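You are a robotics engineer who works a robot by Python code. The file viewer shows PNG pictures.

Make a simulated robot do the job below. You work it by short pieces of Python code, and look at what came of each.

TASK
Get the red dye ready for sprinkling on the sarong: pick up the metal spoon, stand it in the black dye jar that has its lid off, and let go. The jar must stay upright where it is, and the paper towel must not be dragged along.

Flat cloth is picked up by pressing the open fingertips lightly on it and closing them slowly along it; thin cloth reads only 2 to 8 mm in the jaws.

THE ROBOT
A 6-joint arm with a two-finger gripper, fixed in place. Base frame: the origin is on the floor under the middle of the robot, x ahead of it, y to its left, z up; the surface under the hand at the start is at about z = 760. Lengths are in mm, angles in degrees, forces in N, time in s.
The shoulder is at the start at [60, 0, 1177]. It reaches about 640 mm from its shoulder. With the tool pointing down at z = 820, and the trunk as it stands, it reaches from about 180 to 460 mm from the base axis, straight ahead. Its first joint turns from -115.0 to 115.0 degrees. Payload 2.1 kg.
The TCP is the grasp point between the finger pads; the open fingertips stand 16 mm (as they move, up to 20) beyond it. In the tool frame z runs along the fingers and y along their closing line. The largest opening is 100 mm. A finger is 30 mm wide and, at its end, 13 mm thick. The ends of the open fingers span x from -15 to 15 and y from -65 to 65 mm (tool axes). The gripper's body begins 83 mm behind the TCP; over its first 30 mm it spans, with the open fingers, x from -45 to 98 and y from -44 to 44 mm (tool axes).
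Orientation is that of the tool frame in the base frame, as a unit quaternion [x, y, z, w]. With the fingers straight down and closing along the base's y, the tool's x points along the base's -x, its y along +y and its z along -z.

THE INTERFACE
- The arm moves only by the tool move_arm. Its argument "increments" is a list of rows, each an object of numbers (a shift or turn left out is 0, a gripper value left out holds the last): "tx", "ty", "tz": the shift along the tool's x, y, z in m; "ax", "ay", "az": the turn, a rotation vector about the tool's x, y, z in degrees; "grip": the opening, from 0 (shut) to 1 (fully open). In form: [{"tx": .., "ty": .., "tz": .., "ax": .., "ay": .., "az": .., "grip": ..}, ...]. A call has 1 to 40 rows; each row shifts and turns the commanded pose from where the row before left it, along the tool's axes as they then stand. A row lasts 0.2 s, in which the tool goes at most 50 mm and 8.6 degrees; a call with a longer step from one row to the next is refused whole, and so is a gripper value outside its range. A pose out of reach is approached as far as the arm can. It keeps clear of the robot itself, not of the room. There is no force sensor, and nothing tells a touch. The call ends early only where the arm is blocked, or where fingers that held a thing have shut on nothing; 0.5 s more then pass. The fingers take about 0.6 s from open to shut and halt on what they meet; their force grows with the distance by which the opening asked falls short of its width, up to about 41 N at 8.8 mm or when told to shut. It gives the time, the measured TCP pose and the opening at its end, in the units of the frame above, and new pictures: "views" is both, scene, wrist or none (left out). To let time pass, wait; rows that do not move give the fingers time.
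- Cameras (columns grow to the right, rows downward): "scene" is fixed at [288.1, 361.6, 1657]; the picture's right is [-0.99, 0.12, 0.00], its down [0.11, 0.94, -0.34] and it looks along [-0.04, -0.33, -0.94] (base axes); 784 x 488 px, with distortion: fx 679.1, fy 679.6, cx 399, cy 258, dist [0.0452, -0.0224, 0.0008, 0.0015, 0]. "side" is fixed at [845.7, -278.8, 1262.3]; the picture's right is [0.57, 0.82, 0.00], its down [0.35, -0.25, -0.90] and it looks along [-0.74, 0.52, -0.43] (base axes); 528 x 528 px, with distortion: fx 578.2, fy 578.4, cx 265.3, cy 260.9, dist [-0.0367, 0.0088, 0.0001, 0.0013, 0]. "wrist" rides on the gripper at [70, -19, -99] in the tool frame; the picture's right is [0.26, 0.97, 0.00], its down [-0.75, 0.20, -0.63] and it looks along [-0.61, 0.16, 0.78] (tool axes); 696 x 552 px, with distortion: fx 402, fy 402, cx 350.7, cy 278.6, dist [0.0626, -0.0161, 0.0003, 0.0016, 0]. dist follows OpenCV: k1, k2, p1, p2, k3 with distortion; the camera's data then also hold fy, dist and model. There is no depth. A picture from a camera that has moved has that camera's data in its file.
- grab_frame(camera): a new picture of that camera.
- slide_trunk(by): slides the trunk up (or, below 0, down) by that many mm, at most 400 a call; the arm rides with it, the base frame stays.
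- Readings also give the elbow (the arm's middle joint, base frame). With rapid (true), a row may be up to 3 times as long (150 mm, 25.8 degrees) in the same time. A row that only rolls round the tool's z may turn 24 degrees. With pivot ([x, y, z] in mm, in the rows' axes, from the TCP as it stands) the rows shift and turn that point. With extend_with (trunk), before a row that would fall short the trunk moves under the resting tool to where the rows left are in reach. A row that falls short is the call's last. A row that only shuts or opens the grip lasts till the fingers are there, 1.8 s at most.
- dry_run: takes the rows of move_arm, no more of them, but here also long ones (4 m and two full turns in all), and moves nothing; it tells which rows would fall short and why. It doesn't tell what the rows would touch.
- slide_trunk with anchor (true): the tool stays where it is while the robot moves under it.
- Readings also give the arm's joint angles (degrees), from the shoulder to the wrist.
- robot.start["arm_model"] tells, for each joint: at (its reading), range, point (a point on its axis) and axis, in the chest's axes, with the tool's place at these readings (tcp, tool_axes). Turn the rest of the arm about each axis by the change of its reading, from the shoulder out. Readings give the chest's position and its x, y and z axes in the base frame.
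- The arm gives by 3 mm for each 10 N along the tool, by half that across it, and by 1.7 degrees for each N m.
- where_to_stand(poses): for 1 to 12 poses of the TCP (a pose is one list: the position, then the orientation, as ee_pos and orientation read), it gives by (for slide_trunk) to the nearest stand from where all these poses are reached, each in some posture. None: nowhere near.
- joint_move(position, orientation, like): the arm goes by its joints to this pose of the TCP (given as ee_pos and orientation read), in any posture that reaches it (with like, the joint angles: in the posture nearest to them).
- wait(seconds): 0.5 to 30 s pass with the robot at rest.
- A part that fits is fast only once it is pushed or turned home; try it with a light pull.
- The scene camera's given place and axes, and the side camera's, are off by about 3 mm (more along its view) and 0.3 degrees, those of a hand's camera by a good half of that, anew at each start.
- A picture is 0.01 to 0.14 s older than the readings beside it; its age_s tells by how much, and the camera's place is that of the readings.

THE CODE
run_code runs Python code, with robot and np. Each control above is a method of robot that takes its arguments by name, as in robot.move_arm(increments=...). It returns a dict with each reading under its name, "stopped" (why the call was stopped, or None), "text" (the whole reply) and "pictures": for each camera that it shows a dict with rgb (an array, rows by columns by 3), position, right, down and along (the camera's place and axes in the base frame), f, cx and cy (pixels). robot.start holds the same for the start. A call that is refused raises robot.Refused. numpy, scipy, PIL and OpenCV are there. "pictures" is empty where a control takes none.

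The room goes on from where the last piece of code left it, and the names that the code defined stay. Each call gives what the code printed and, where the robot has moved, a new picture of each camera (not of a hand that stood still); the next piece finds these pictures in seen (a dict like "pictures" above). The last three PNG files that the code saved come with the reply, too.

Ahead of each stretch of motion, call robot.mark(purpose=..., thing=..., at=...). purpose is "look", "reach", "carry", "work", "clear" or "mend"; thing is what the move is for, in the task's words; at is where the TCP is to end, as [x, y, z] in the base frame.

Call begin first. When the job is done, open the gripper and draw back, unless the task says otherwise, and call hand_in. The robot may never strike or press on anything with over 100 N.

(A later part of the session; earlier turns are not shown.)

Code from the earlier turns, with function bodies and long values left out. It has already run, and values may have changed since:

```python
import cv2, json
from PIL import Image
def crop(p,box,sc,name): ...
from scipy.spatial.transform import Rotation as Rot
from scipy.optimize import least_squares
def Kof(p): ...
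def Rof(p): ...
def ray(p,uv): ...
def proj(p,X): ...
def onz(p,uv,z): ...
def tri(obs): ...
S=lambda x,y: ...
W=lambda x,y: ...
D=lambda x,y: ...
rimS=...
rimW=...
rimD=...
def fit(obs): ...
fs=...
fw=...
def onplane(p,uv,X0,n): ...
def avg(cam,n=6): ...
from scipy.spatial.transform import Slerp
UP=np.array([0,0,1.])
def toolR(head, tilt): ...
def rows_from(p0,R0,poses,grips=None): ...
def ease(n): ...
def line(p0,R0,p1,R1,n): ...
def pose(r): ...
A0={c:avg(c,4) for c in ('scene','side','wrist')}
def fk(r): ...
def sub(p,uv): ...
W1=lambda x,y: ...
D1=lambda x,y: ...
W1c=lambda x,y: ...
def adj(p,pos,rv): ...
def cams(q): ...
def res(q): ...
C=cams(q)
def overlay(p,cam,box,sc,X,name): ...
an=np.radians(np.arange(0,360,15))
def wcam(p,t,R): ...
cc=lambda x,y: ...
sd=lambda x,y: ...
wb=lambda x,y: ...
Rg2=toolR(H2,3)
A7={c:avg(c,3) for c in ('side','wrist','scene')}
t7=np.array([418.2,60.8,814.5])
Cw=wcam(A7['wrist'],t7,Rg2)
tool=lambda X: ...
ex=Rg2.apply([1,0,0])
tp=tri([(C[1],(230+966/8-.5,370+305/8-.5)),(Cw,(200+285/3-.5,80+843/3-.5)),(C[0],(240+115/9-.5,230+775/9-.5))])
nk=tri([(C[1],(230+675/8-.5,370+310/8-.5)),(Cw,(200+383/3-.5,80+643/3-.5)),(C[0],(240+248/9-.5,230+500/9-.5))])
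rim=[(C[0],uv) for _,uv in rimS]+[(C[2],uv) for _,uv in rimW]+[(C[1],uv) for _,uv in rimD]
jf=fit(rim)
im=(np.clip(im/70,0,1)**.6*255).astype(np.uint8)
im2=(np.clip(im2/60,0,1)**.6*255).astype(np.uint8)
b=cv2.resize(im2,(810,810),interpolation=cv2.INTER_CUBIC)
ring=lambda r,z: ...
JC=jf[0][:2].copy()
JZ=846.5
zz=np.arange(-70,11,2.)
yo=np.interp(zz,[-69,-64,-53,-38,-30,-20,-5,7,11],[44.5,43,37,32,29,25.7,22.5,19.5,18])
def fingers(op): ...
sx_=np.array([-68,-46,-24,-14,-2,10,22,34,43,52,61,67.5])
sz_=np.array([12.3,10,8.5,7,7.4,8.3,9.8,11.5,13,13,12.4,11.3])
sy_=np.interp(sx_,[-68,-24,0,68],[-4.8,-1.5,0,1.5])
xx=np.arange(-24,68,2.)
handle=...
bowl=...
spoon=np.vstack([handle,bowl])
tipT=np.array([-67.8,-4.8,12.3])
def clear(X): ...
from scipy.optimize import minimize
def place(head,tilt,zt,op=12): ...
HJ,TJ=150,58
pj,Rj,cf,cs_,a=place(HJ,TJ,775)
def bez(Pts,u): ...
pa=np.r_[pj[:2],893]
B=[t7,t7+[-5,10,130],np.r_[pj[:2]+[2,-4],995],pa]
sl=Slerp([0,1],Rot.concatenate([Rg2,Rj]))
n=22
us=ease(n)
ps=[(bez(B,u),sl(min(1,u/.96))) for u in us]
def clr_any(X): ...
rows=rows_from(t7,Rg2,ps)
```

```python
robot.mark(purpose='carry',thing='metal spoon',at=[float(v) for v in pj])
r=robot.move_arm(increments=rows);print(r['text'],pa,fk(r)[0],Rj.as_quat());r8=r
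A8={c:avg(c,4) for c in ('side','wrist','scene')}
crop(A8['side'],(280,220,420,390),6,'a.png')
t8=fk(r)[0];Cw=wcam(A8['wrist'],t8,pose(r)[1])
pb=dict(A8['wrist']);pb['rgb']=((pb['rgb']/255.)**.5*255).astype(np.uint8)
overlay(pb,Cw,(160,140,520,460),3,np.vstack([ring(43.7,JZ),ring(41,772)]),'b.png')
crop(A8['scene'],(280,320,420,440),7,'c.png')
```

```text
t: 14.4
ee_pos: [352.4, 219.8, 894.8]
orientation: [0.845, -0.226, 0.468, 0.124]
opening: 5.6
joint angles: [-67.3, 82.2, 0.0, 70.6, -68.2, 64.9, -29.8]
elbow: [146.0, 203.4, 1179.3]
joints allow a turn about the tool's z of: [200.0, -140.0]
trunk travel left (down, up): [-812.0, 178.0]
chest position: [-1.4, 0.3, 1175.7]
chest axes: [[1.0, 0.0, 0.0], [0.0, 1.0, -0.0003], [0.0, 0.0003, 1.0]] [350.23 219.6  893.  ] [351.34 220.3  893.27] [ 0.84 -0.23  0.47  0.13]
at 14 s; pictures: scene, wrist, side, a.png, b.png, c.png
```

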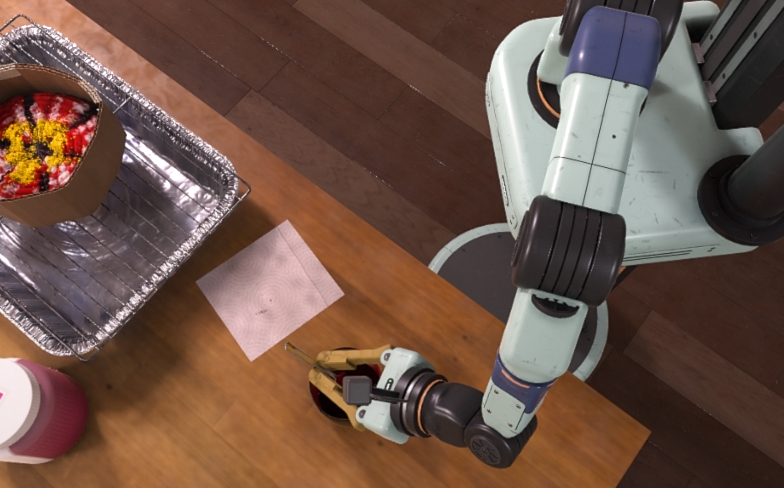

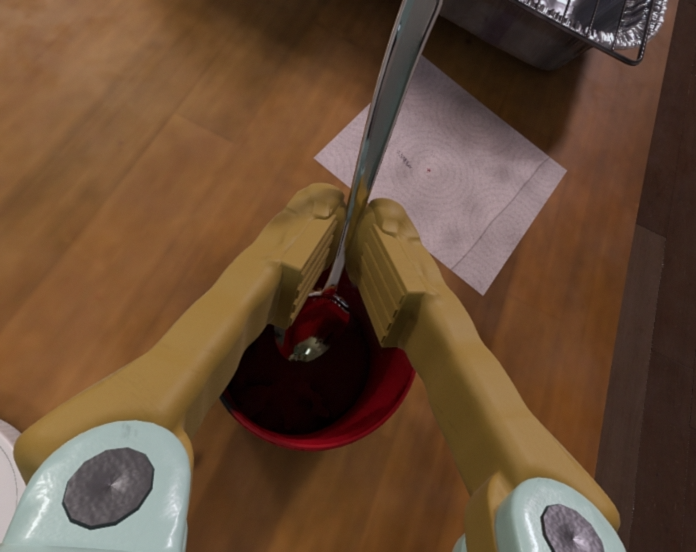

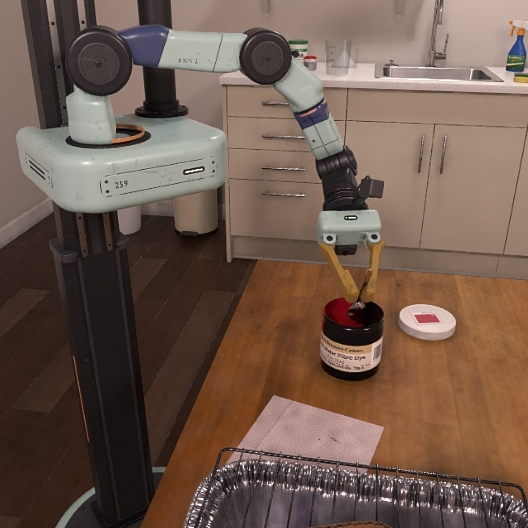

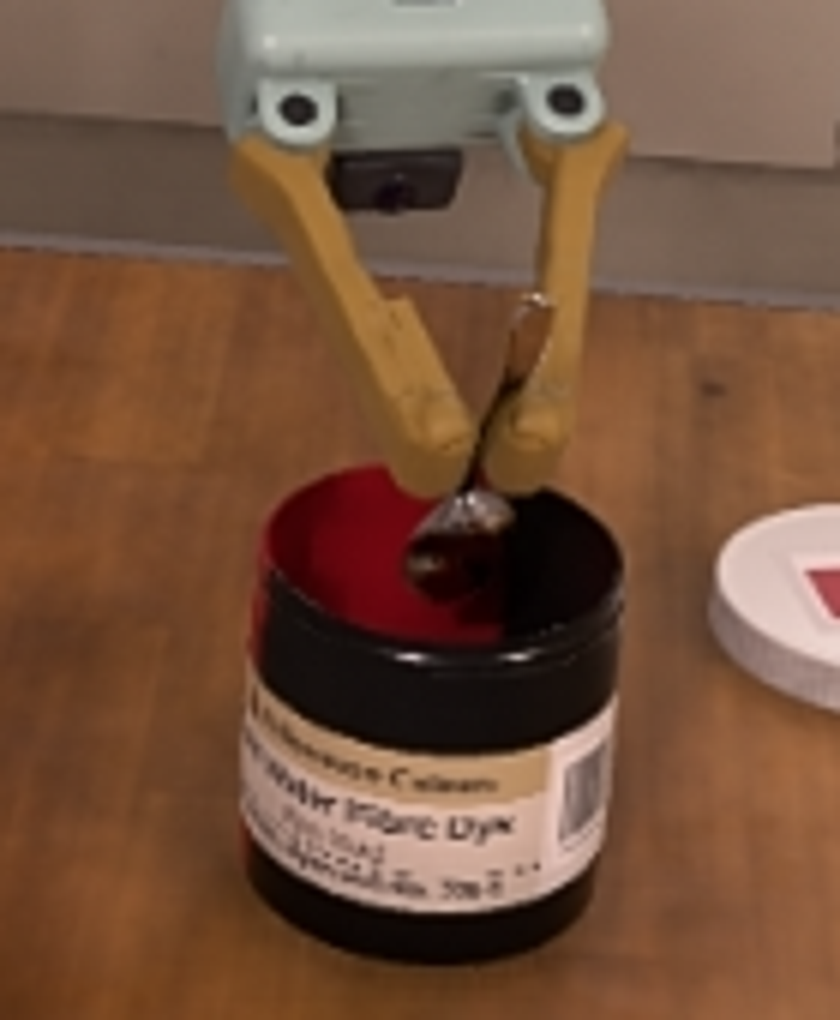

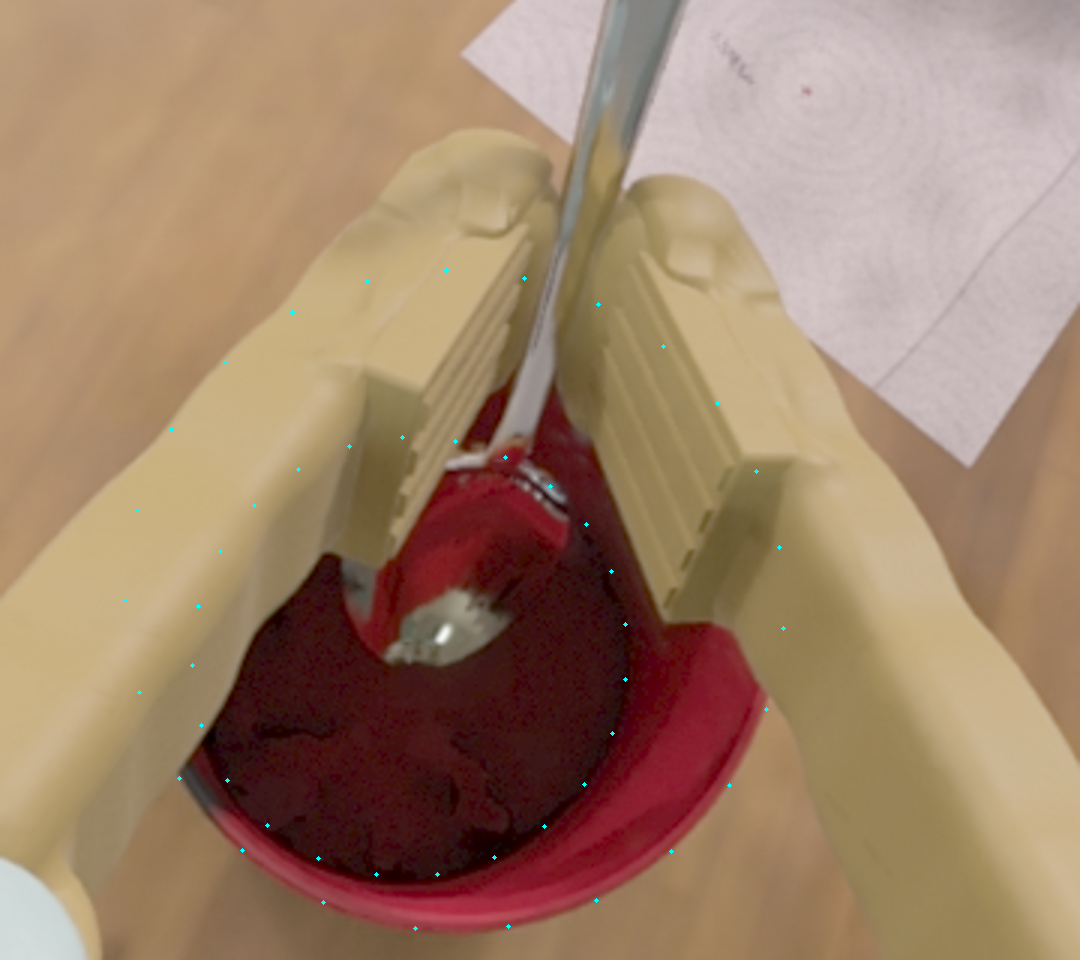

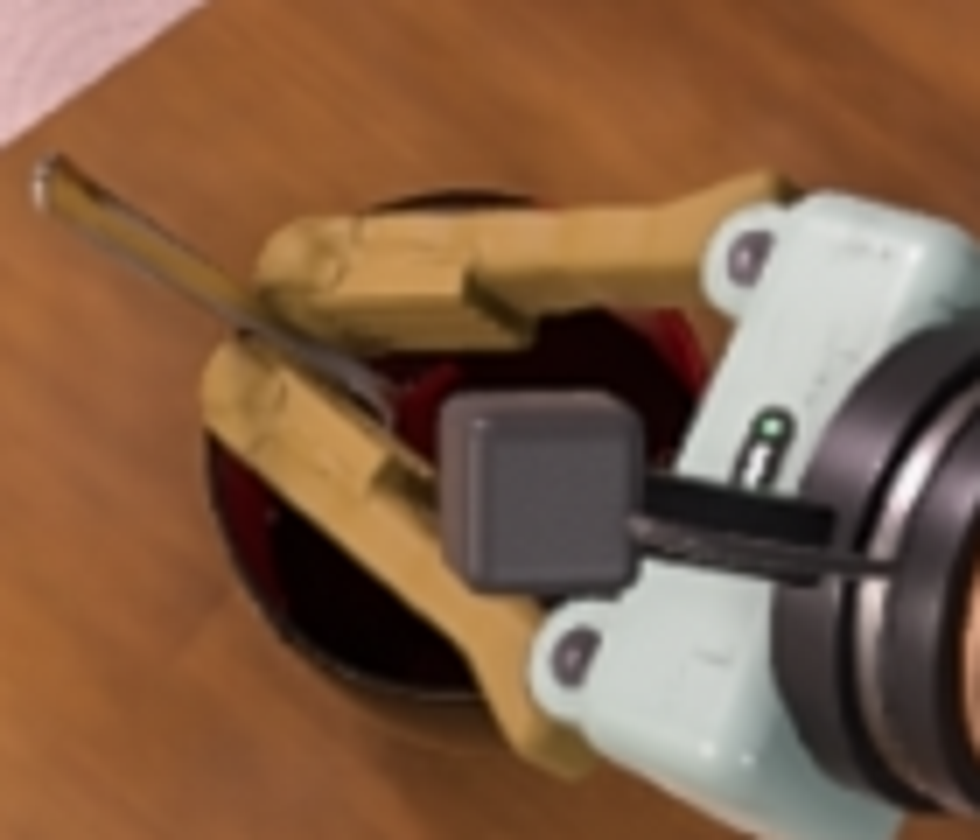

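```python
bb=lambda x,y:(160+x/3-.5,140+y/3-.5)
X=np.array([onz(Cw,bb(*u),JZ) for u in [(181,775),(240,855),(322,907),(415,931),(508,928),(596,900),(670,850),(727,783),(764,708)]])
c=least_squares(lambda q:np.linalg.norm(X[:,:2]-q,axis=1)-43.6,JC).x;print(c,JC)
for ri in(40.5,41.5):
    o=least_squares(lambda q:[np.linalg.norm(onz(Cw,bb(*u),q[0])[:2]-c)-ri for u in [(215,770),(260,830),(330,870),(410,884),(490,866),(560,820),(610,745),(630,670)]],[775]);print(ri,o.x,o.fun)
JC=(JC+c)/2
pj,Rj,cf,cs_,a=place(HJ,TJ,776.5,11.5);print(pj,cf,cs_,a)
t8=np.array([351.0,220.1,893.2])
r=robot.move_arm(increments=rows_from(t8,Rj,line(t8,Rj,pj,Rj,8)));print(r['text'],pj,fk(r)[0]);r9=r
A9={c:avg(c,4) for c in ('side','wrist','scene')}
crop(A9['side'],(280,220,420,390),6,'a.png')
t9=fk(r)[0];Cw=wcam(A9['wrist'],t9,pose(r)[1])
pb=dict(A9['wrist']);pb['rgb']=((pb['rgb']/255.)**.5*255).astype(np.uint8)
overlay(pb,Cw,(130,160,520,550),3,np.vstack([ring(43.7,JZ),ring(41,775)]),'b.png')
crop(A9['scene'],(280,320,420,440),7,'c.png')
```

```text
[338.45 226.79] [338.49 226.37]
40.5 [780.09] [ 0.73  1.24  1.06  1.1   0.72  0.35 -0.46 -0.58]
41.5 [774.32] [-0.11  0.36  0.21  0.4   0.24  0.17 -0.28 -0.08]
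[349.42 220.26 840.69] 4.261754632438612 9.604706643848498 12.849668214835447
t: 16.5
ee_pos: [350.8, 219.0, 842.3]
orientation: [0.845, -0.226, 0.468, 0.124]
opening: 5.6
joint angles: [-67.6, 97.2, 0.0, 53.5, -66.9, 65.9, -32.1]
elbow: [140.6, 195.6, 1116.7]
joints allow a turn about the tool's z of: [200.0, -140.0]
trunk travel left (down, up): [-812.0, 178.0]
chest position: [-1.4, 0.4, 1175.7]
chest axes: [[1.0, 0.0, 0.0], [0.0, 1.0, -0.0003], [0.0, 0.0003, 1.0]] [349.42 220.26 840.69] [348.75 219.13 840.59]
at 17 s; pictures: scene, wrist, side, a.png, b.png, c.png
```

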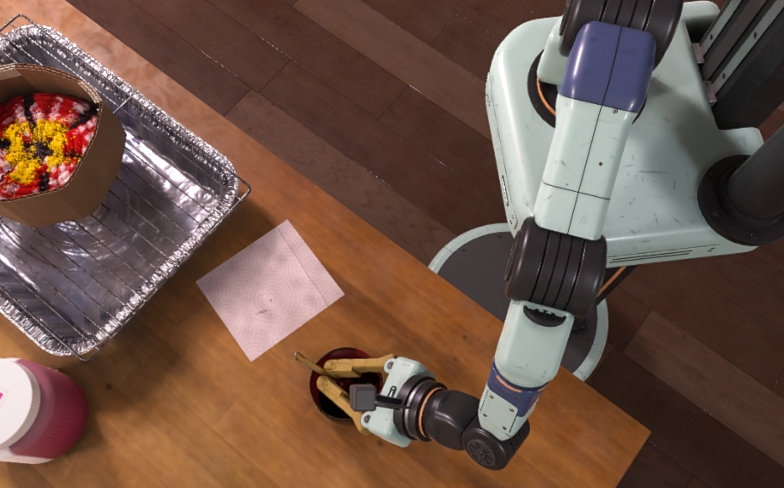

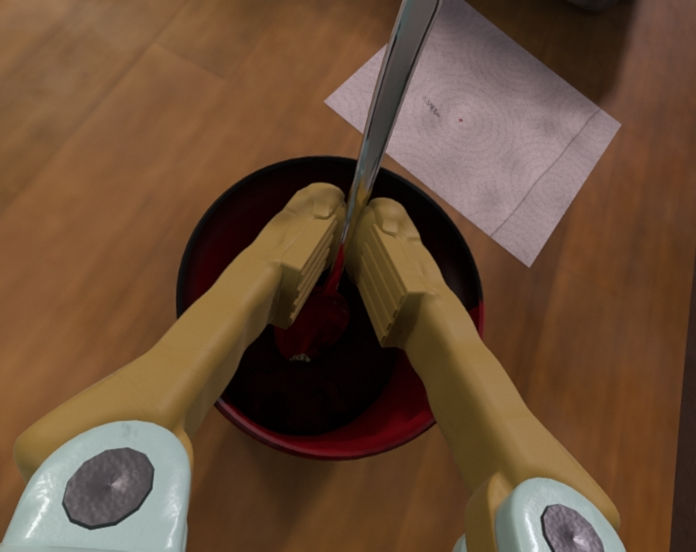

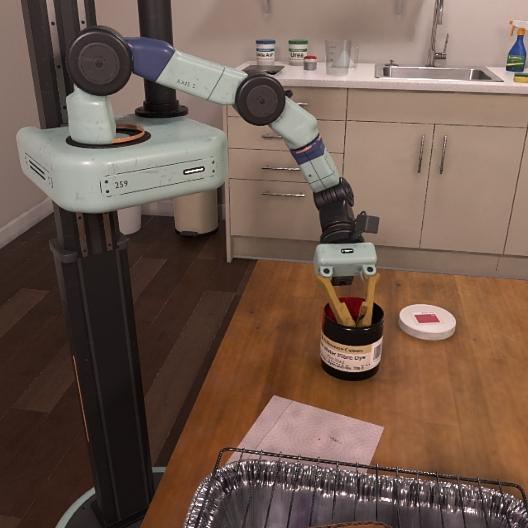

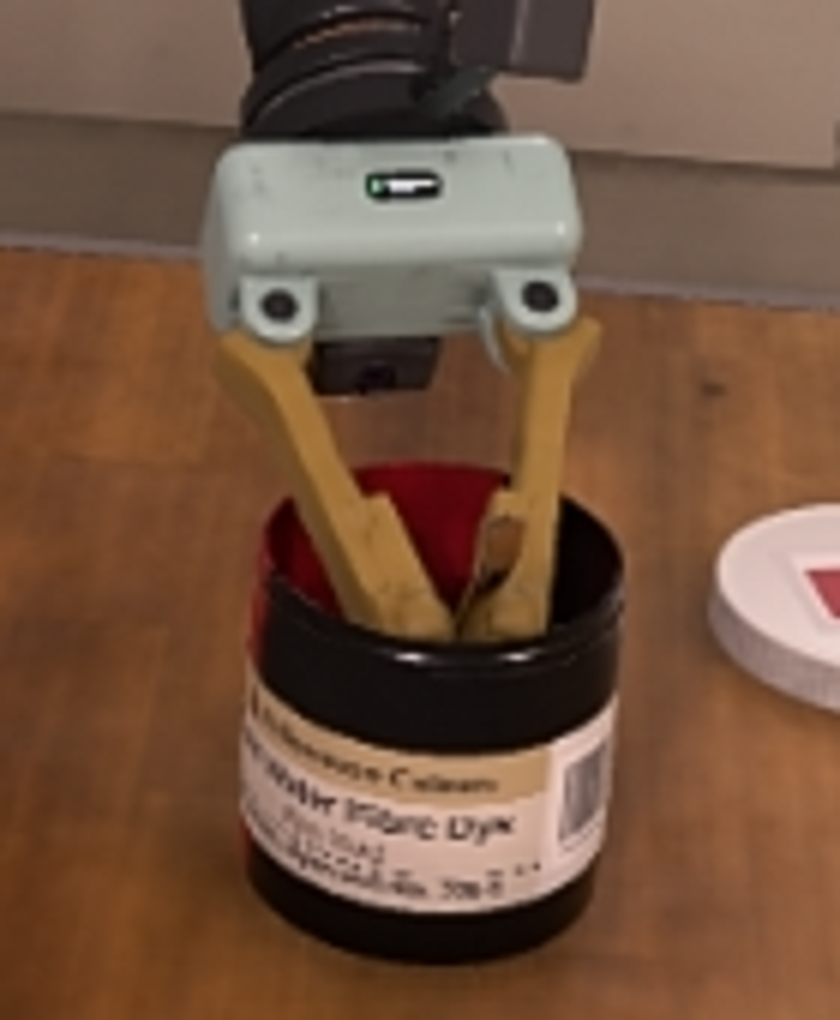

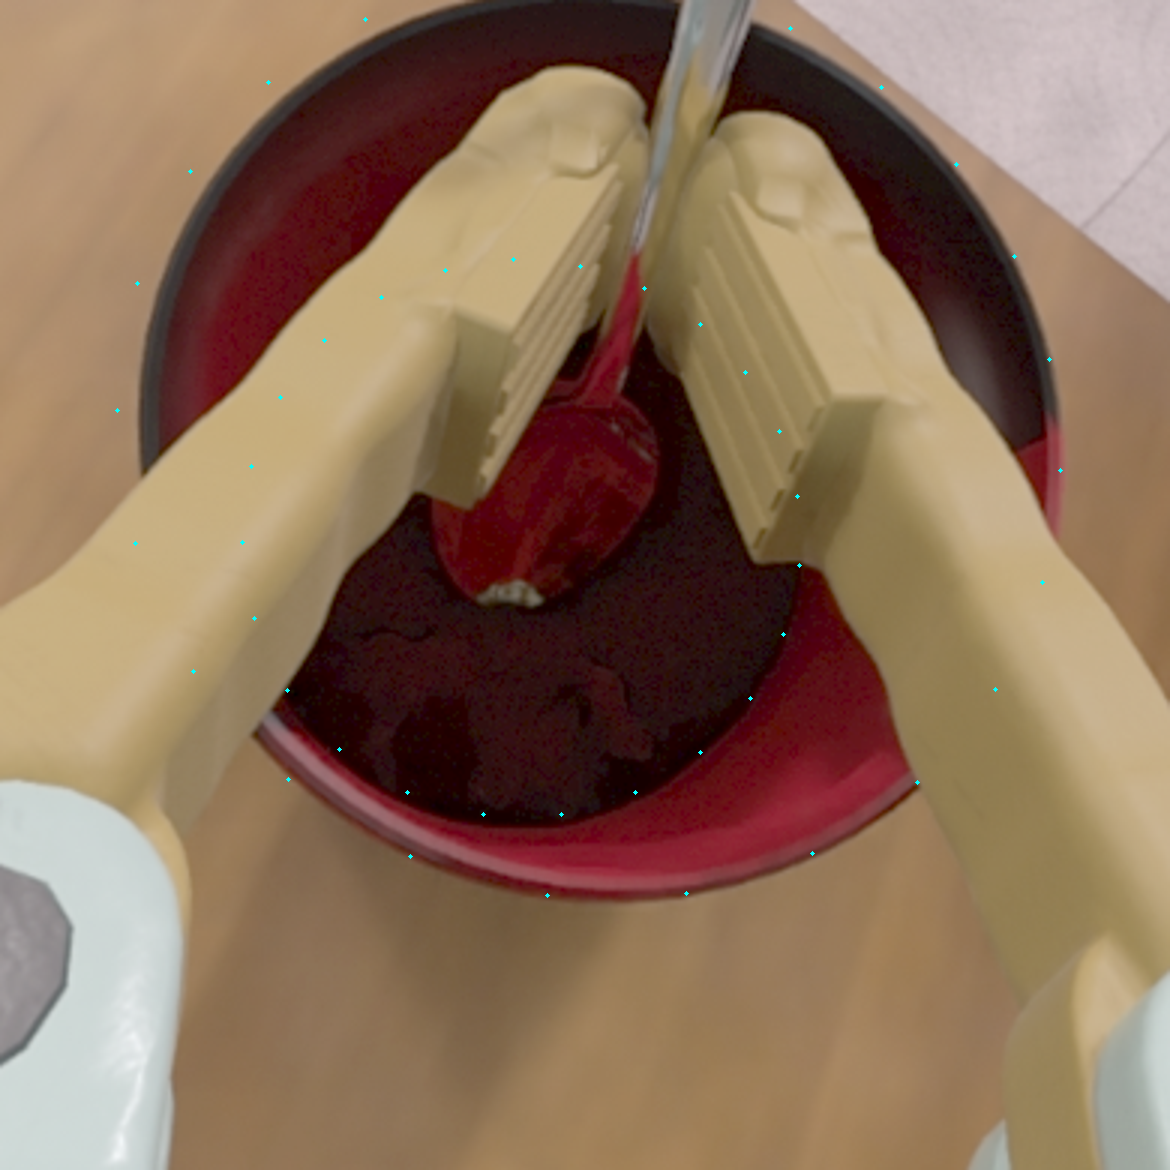

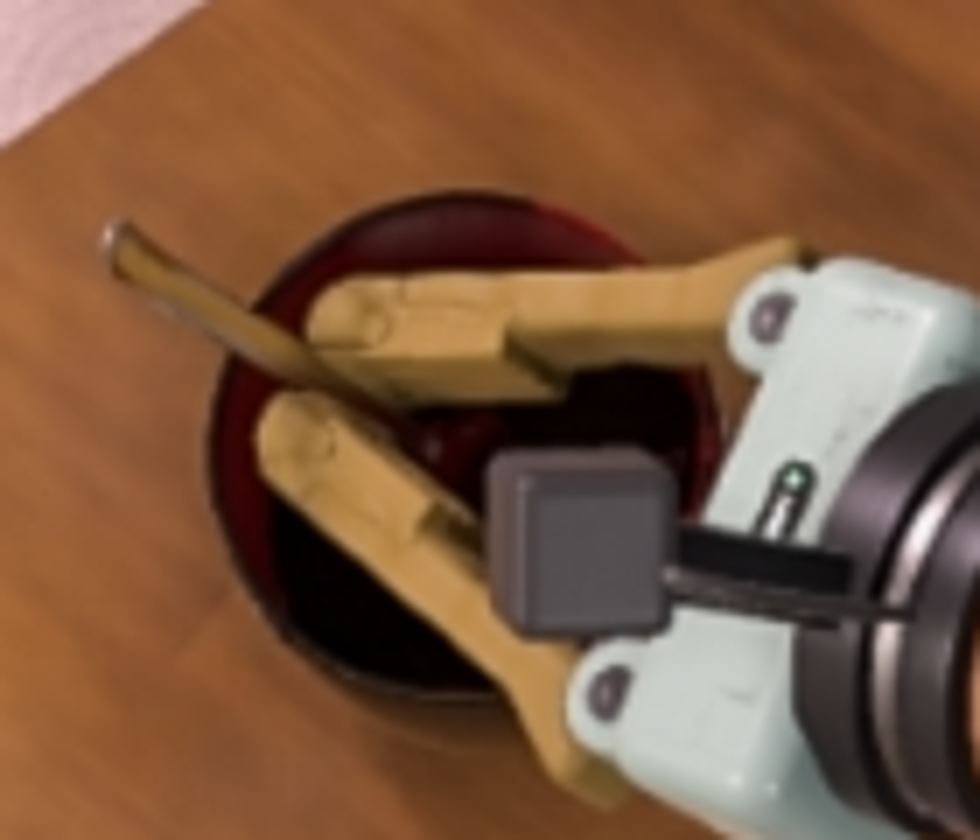

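```python
dj=np.array([np.cos(np.radians(HJ)),np.sin(np.radians(HJ)),0])
pend=pj+UP*115+dj*55
robot.mark(purpose='clear',thing='metal spoon',at=[float(v) for v in pend])
r=robot.move_arm(increments=[{'grip':0.13}]);print(r['text'],fk(r)[0])
A10={c:avg(c,3) for c in ('side','wrist','scene')}
crop(A10['side'],(280,220,420,390),6,'a.png')
pb=dict(A10['wrist']);pb['rgb']=((pb['rgb']/255.)**.5*255).astype(np.uint8)
crop(pb,(130,40,520,480),2,'b.png')
crop(A10['scene'],(280,320,420,440),7,'c.png')
```

```text
t: 17.3
ee_pos: [350.8, 219.2, 842.0]
orientation: [0.845, -0.227, 0.468, 0.125]
opening: 12.6
joint angles: [-67.7, 97.4, 0.0, 53.0, -66.8, 66.0, -32.3]
elbow: [138.7, 198.7, 1119.5]
joints allow a turn about the tool's z of: [200.0, -140.0]
trunk travel left (down, up): [-812.0, 178.0]
chest position: [-1.4, 0.3, 1175.7]
chest axes: [[1.0, 0.0, 0.0], [0.0, 1.0, -0.0003], [0.0, 0.0003, 1.0]] [348.65 220.23 840.49]
at 18 s; pictures: scene, wrist, side, a.png, b.png, c.png
```

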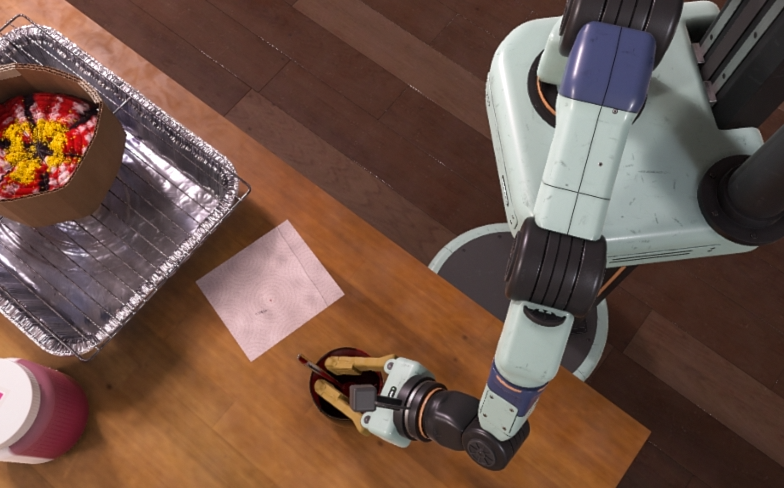

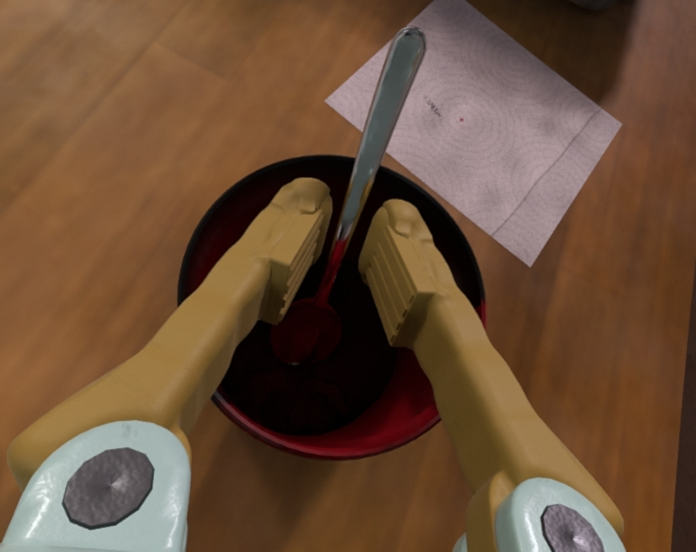

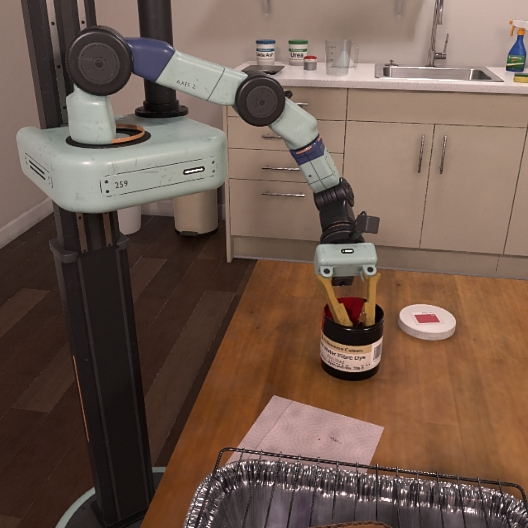

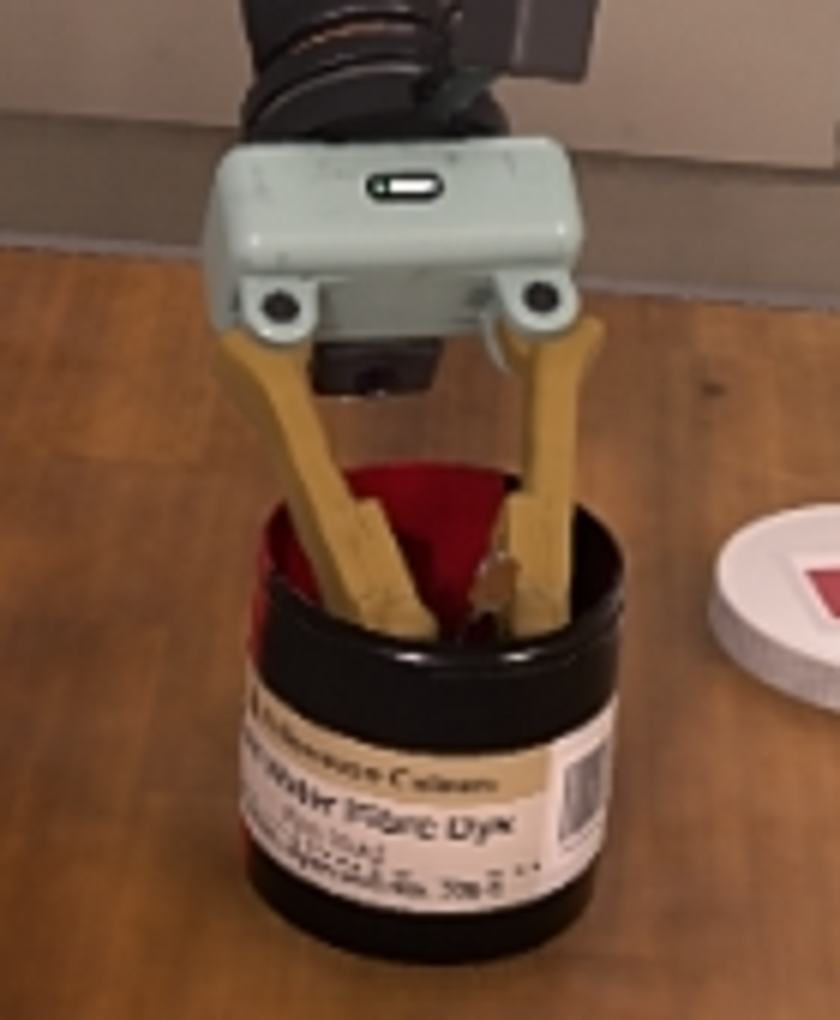

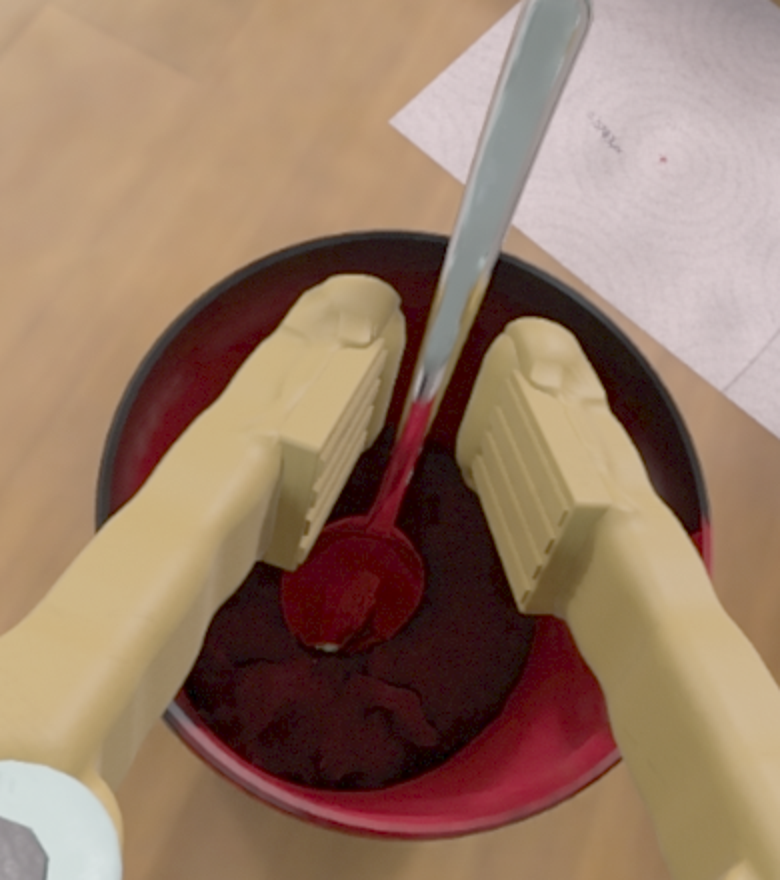

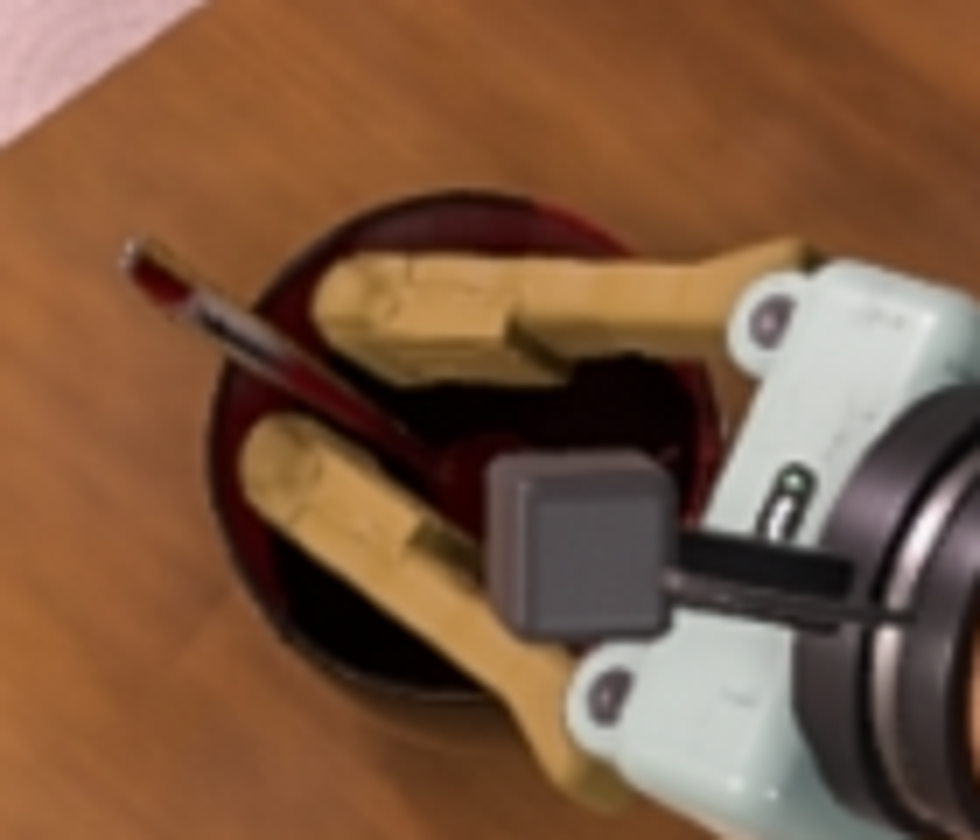

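```python
B=[pj,pj+UP*45+dj*3,pj+UP*85+dj*22,pend]
ps=[(bez(B,u),Rj) for u in ease(11)]
gr=[None if p[2]-pj[2]<65 else min(1,.13+(p[2]-pj[2]-60)/45) for p,_ in ps]
cl=[round(clr_any(p+Rj.apply(fingers(100*(g or .13)))),1) for (p,_),g in zip(ps,gr)];print(cl,gr)
rows=rows_from(pj,Rj,ps,gr)
dr=robot.dry_run(increments=rows)['text'];print(dr)
if 'every row' in dr and min(cl)>3:
    r=robot.move_arm(increments=rows);print(r['text'])
    A11={c:avg(c,3) for c in ('side','wrist','scene')}
    crop(A11['side'],(280,240,420,390),6,'a.png')
    pb=dict(A11['wrist']);pb['rgb']=((pb['rgb']/255.)**.5*255).astype(np.uint8)
    crop(pb,(200,100,520,420),3,'b.png')
    Image.fromarray(np.clip(np.abs(A11['side']['rgb'].astype(int)-A0['side']['rgb'])*4,0,255).astype(np.uint8)).save('c.png')
```

```text
[np.float64(4.1), np.float64(7.3), np.float64(14.8), np.float64(24.2), np.float64(37.8), np.float64(47.4), np.float64(60.0), np.float64(73.9), np.float64(84.1), np.float64(90.7), np.float64(93.0)] [None, None, None, None, None, np.float64(0.3727490650102502), np.float64(0.6939756342480925), np.float64(0.9655382968407765), 1, 1, 1]
every row is in reach
t: 20.5
ee_pos: [302.6, 248.9, 957.6]
orientation: [0.845, -0.229, 0.466, 0.125]
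opening: 100.0
joint angles: [-76.6, 69.1, 0.0, 77.6, -58.5, 71.7, -33.4]
elbow: [109.5, 208.5, 1229.4]
joints allow a turn about the tool's z of: [200.0, -130.0]
trunk travel left (down, up): [-812.0, 178.0]
chest position: [-1.4, 0.4, 1175.7]
chest axes: [[1.0, 0.0, 0.0], [0.0, 1.0, -0.0003], [0.0, 0.0003, 1.0]]
at 21 s; pictures: scene, wrist, side, a.png, b.png, c.png
```

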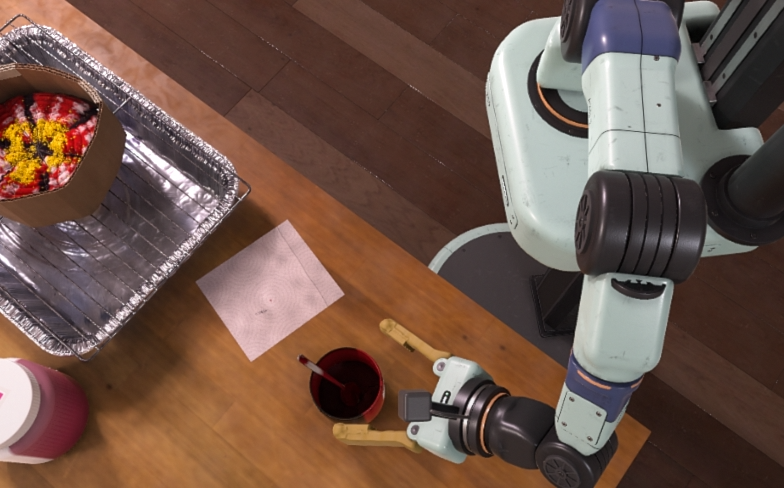

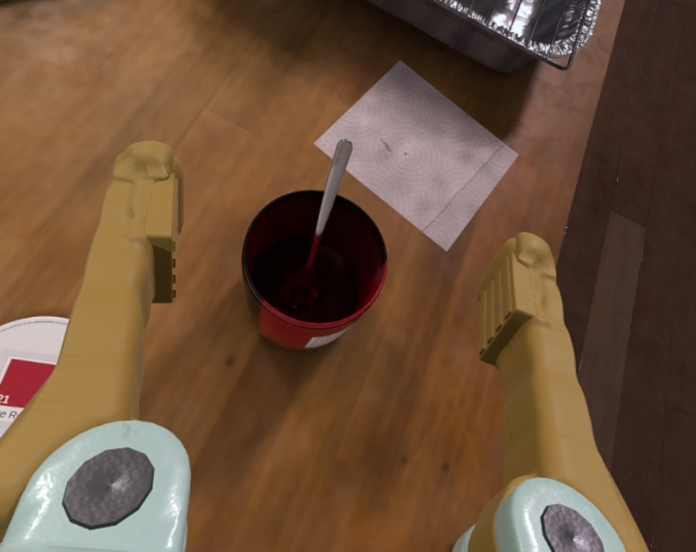

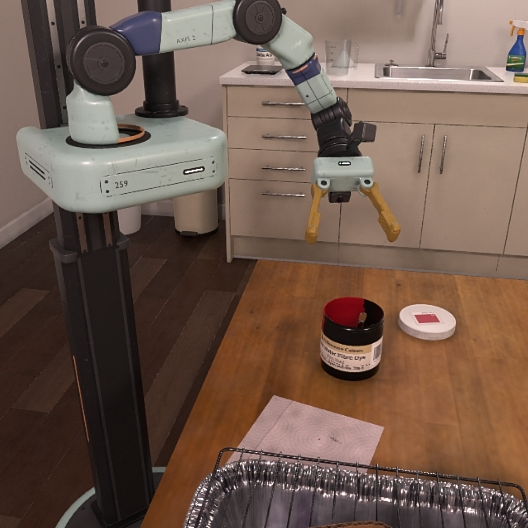

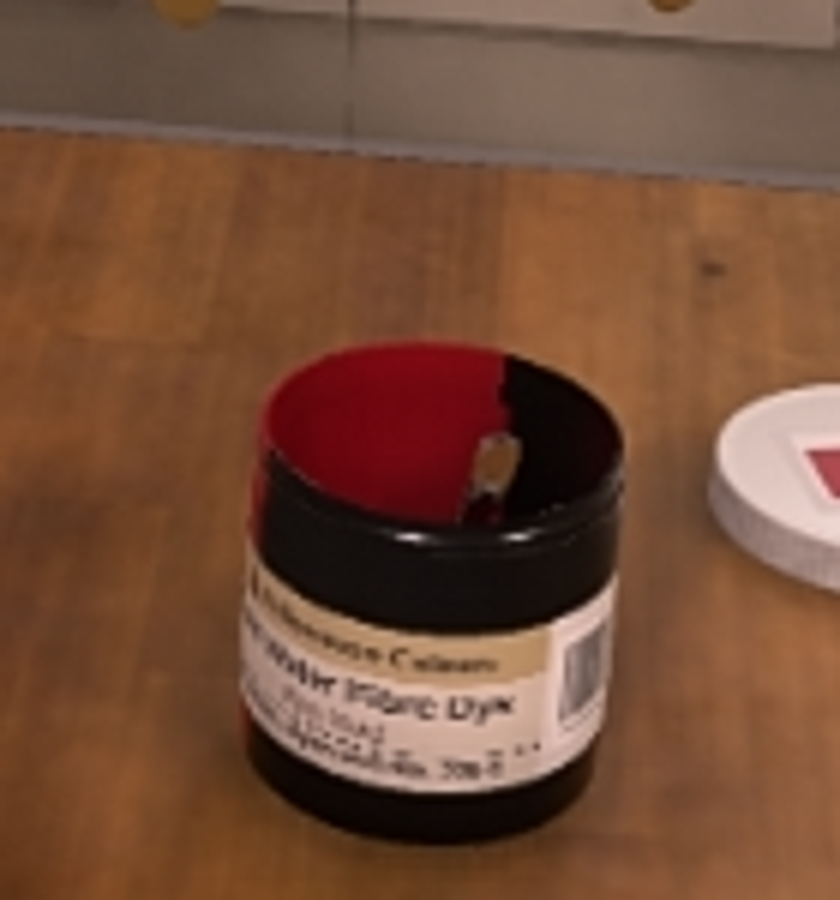

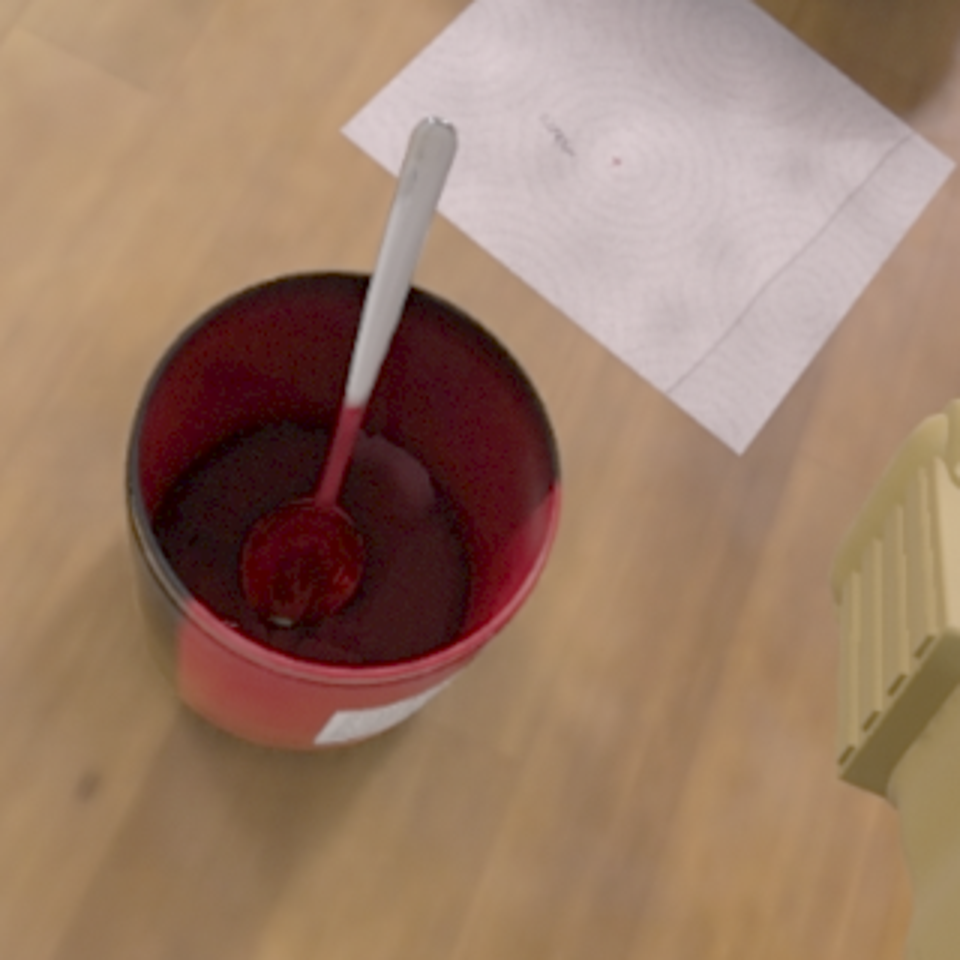

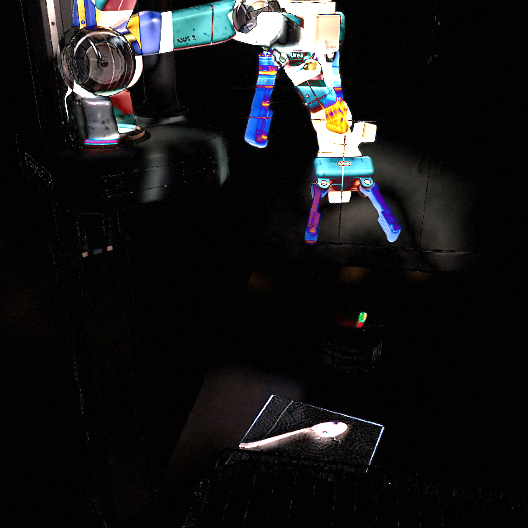

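```python
for uv in [(345,292),(252,361),(195,283),(287,219)]:
    a=onz(C[0],sub(A0['scene'],uv),760.6);b=onz(C[0],sub(A11['scene'],uv),760.6);print(round(np.linalg.norm(a-b),1))
Cw=wcam(A11['wrist'],fk(r)[0],pose(r)[1])
print('handle end',tri([(Cw,(200+437/3-.5,100+117/3-.5)),(C[1],(280+500/6-.5,240+433/6-.5))]))
w=avg('wrist',3);print('change',np.abs(w['rgb'][135:310,280:360].astype(int)-A11['wrist']['rgb'][135:310,280:360]).mean())
```

```text
2.5
3.5
2.8
1.0
handle end (array([386.42, 195.97, 881.41]), [array([0.6, 0.3]), array([0.3, 0. ])])
change 2.669928571428571
at 21 s; pictures: none, as the robot has not moved
```

Request:
hand_in()

```text
Handed in.
```

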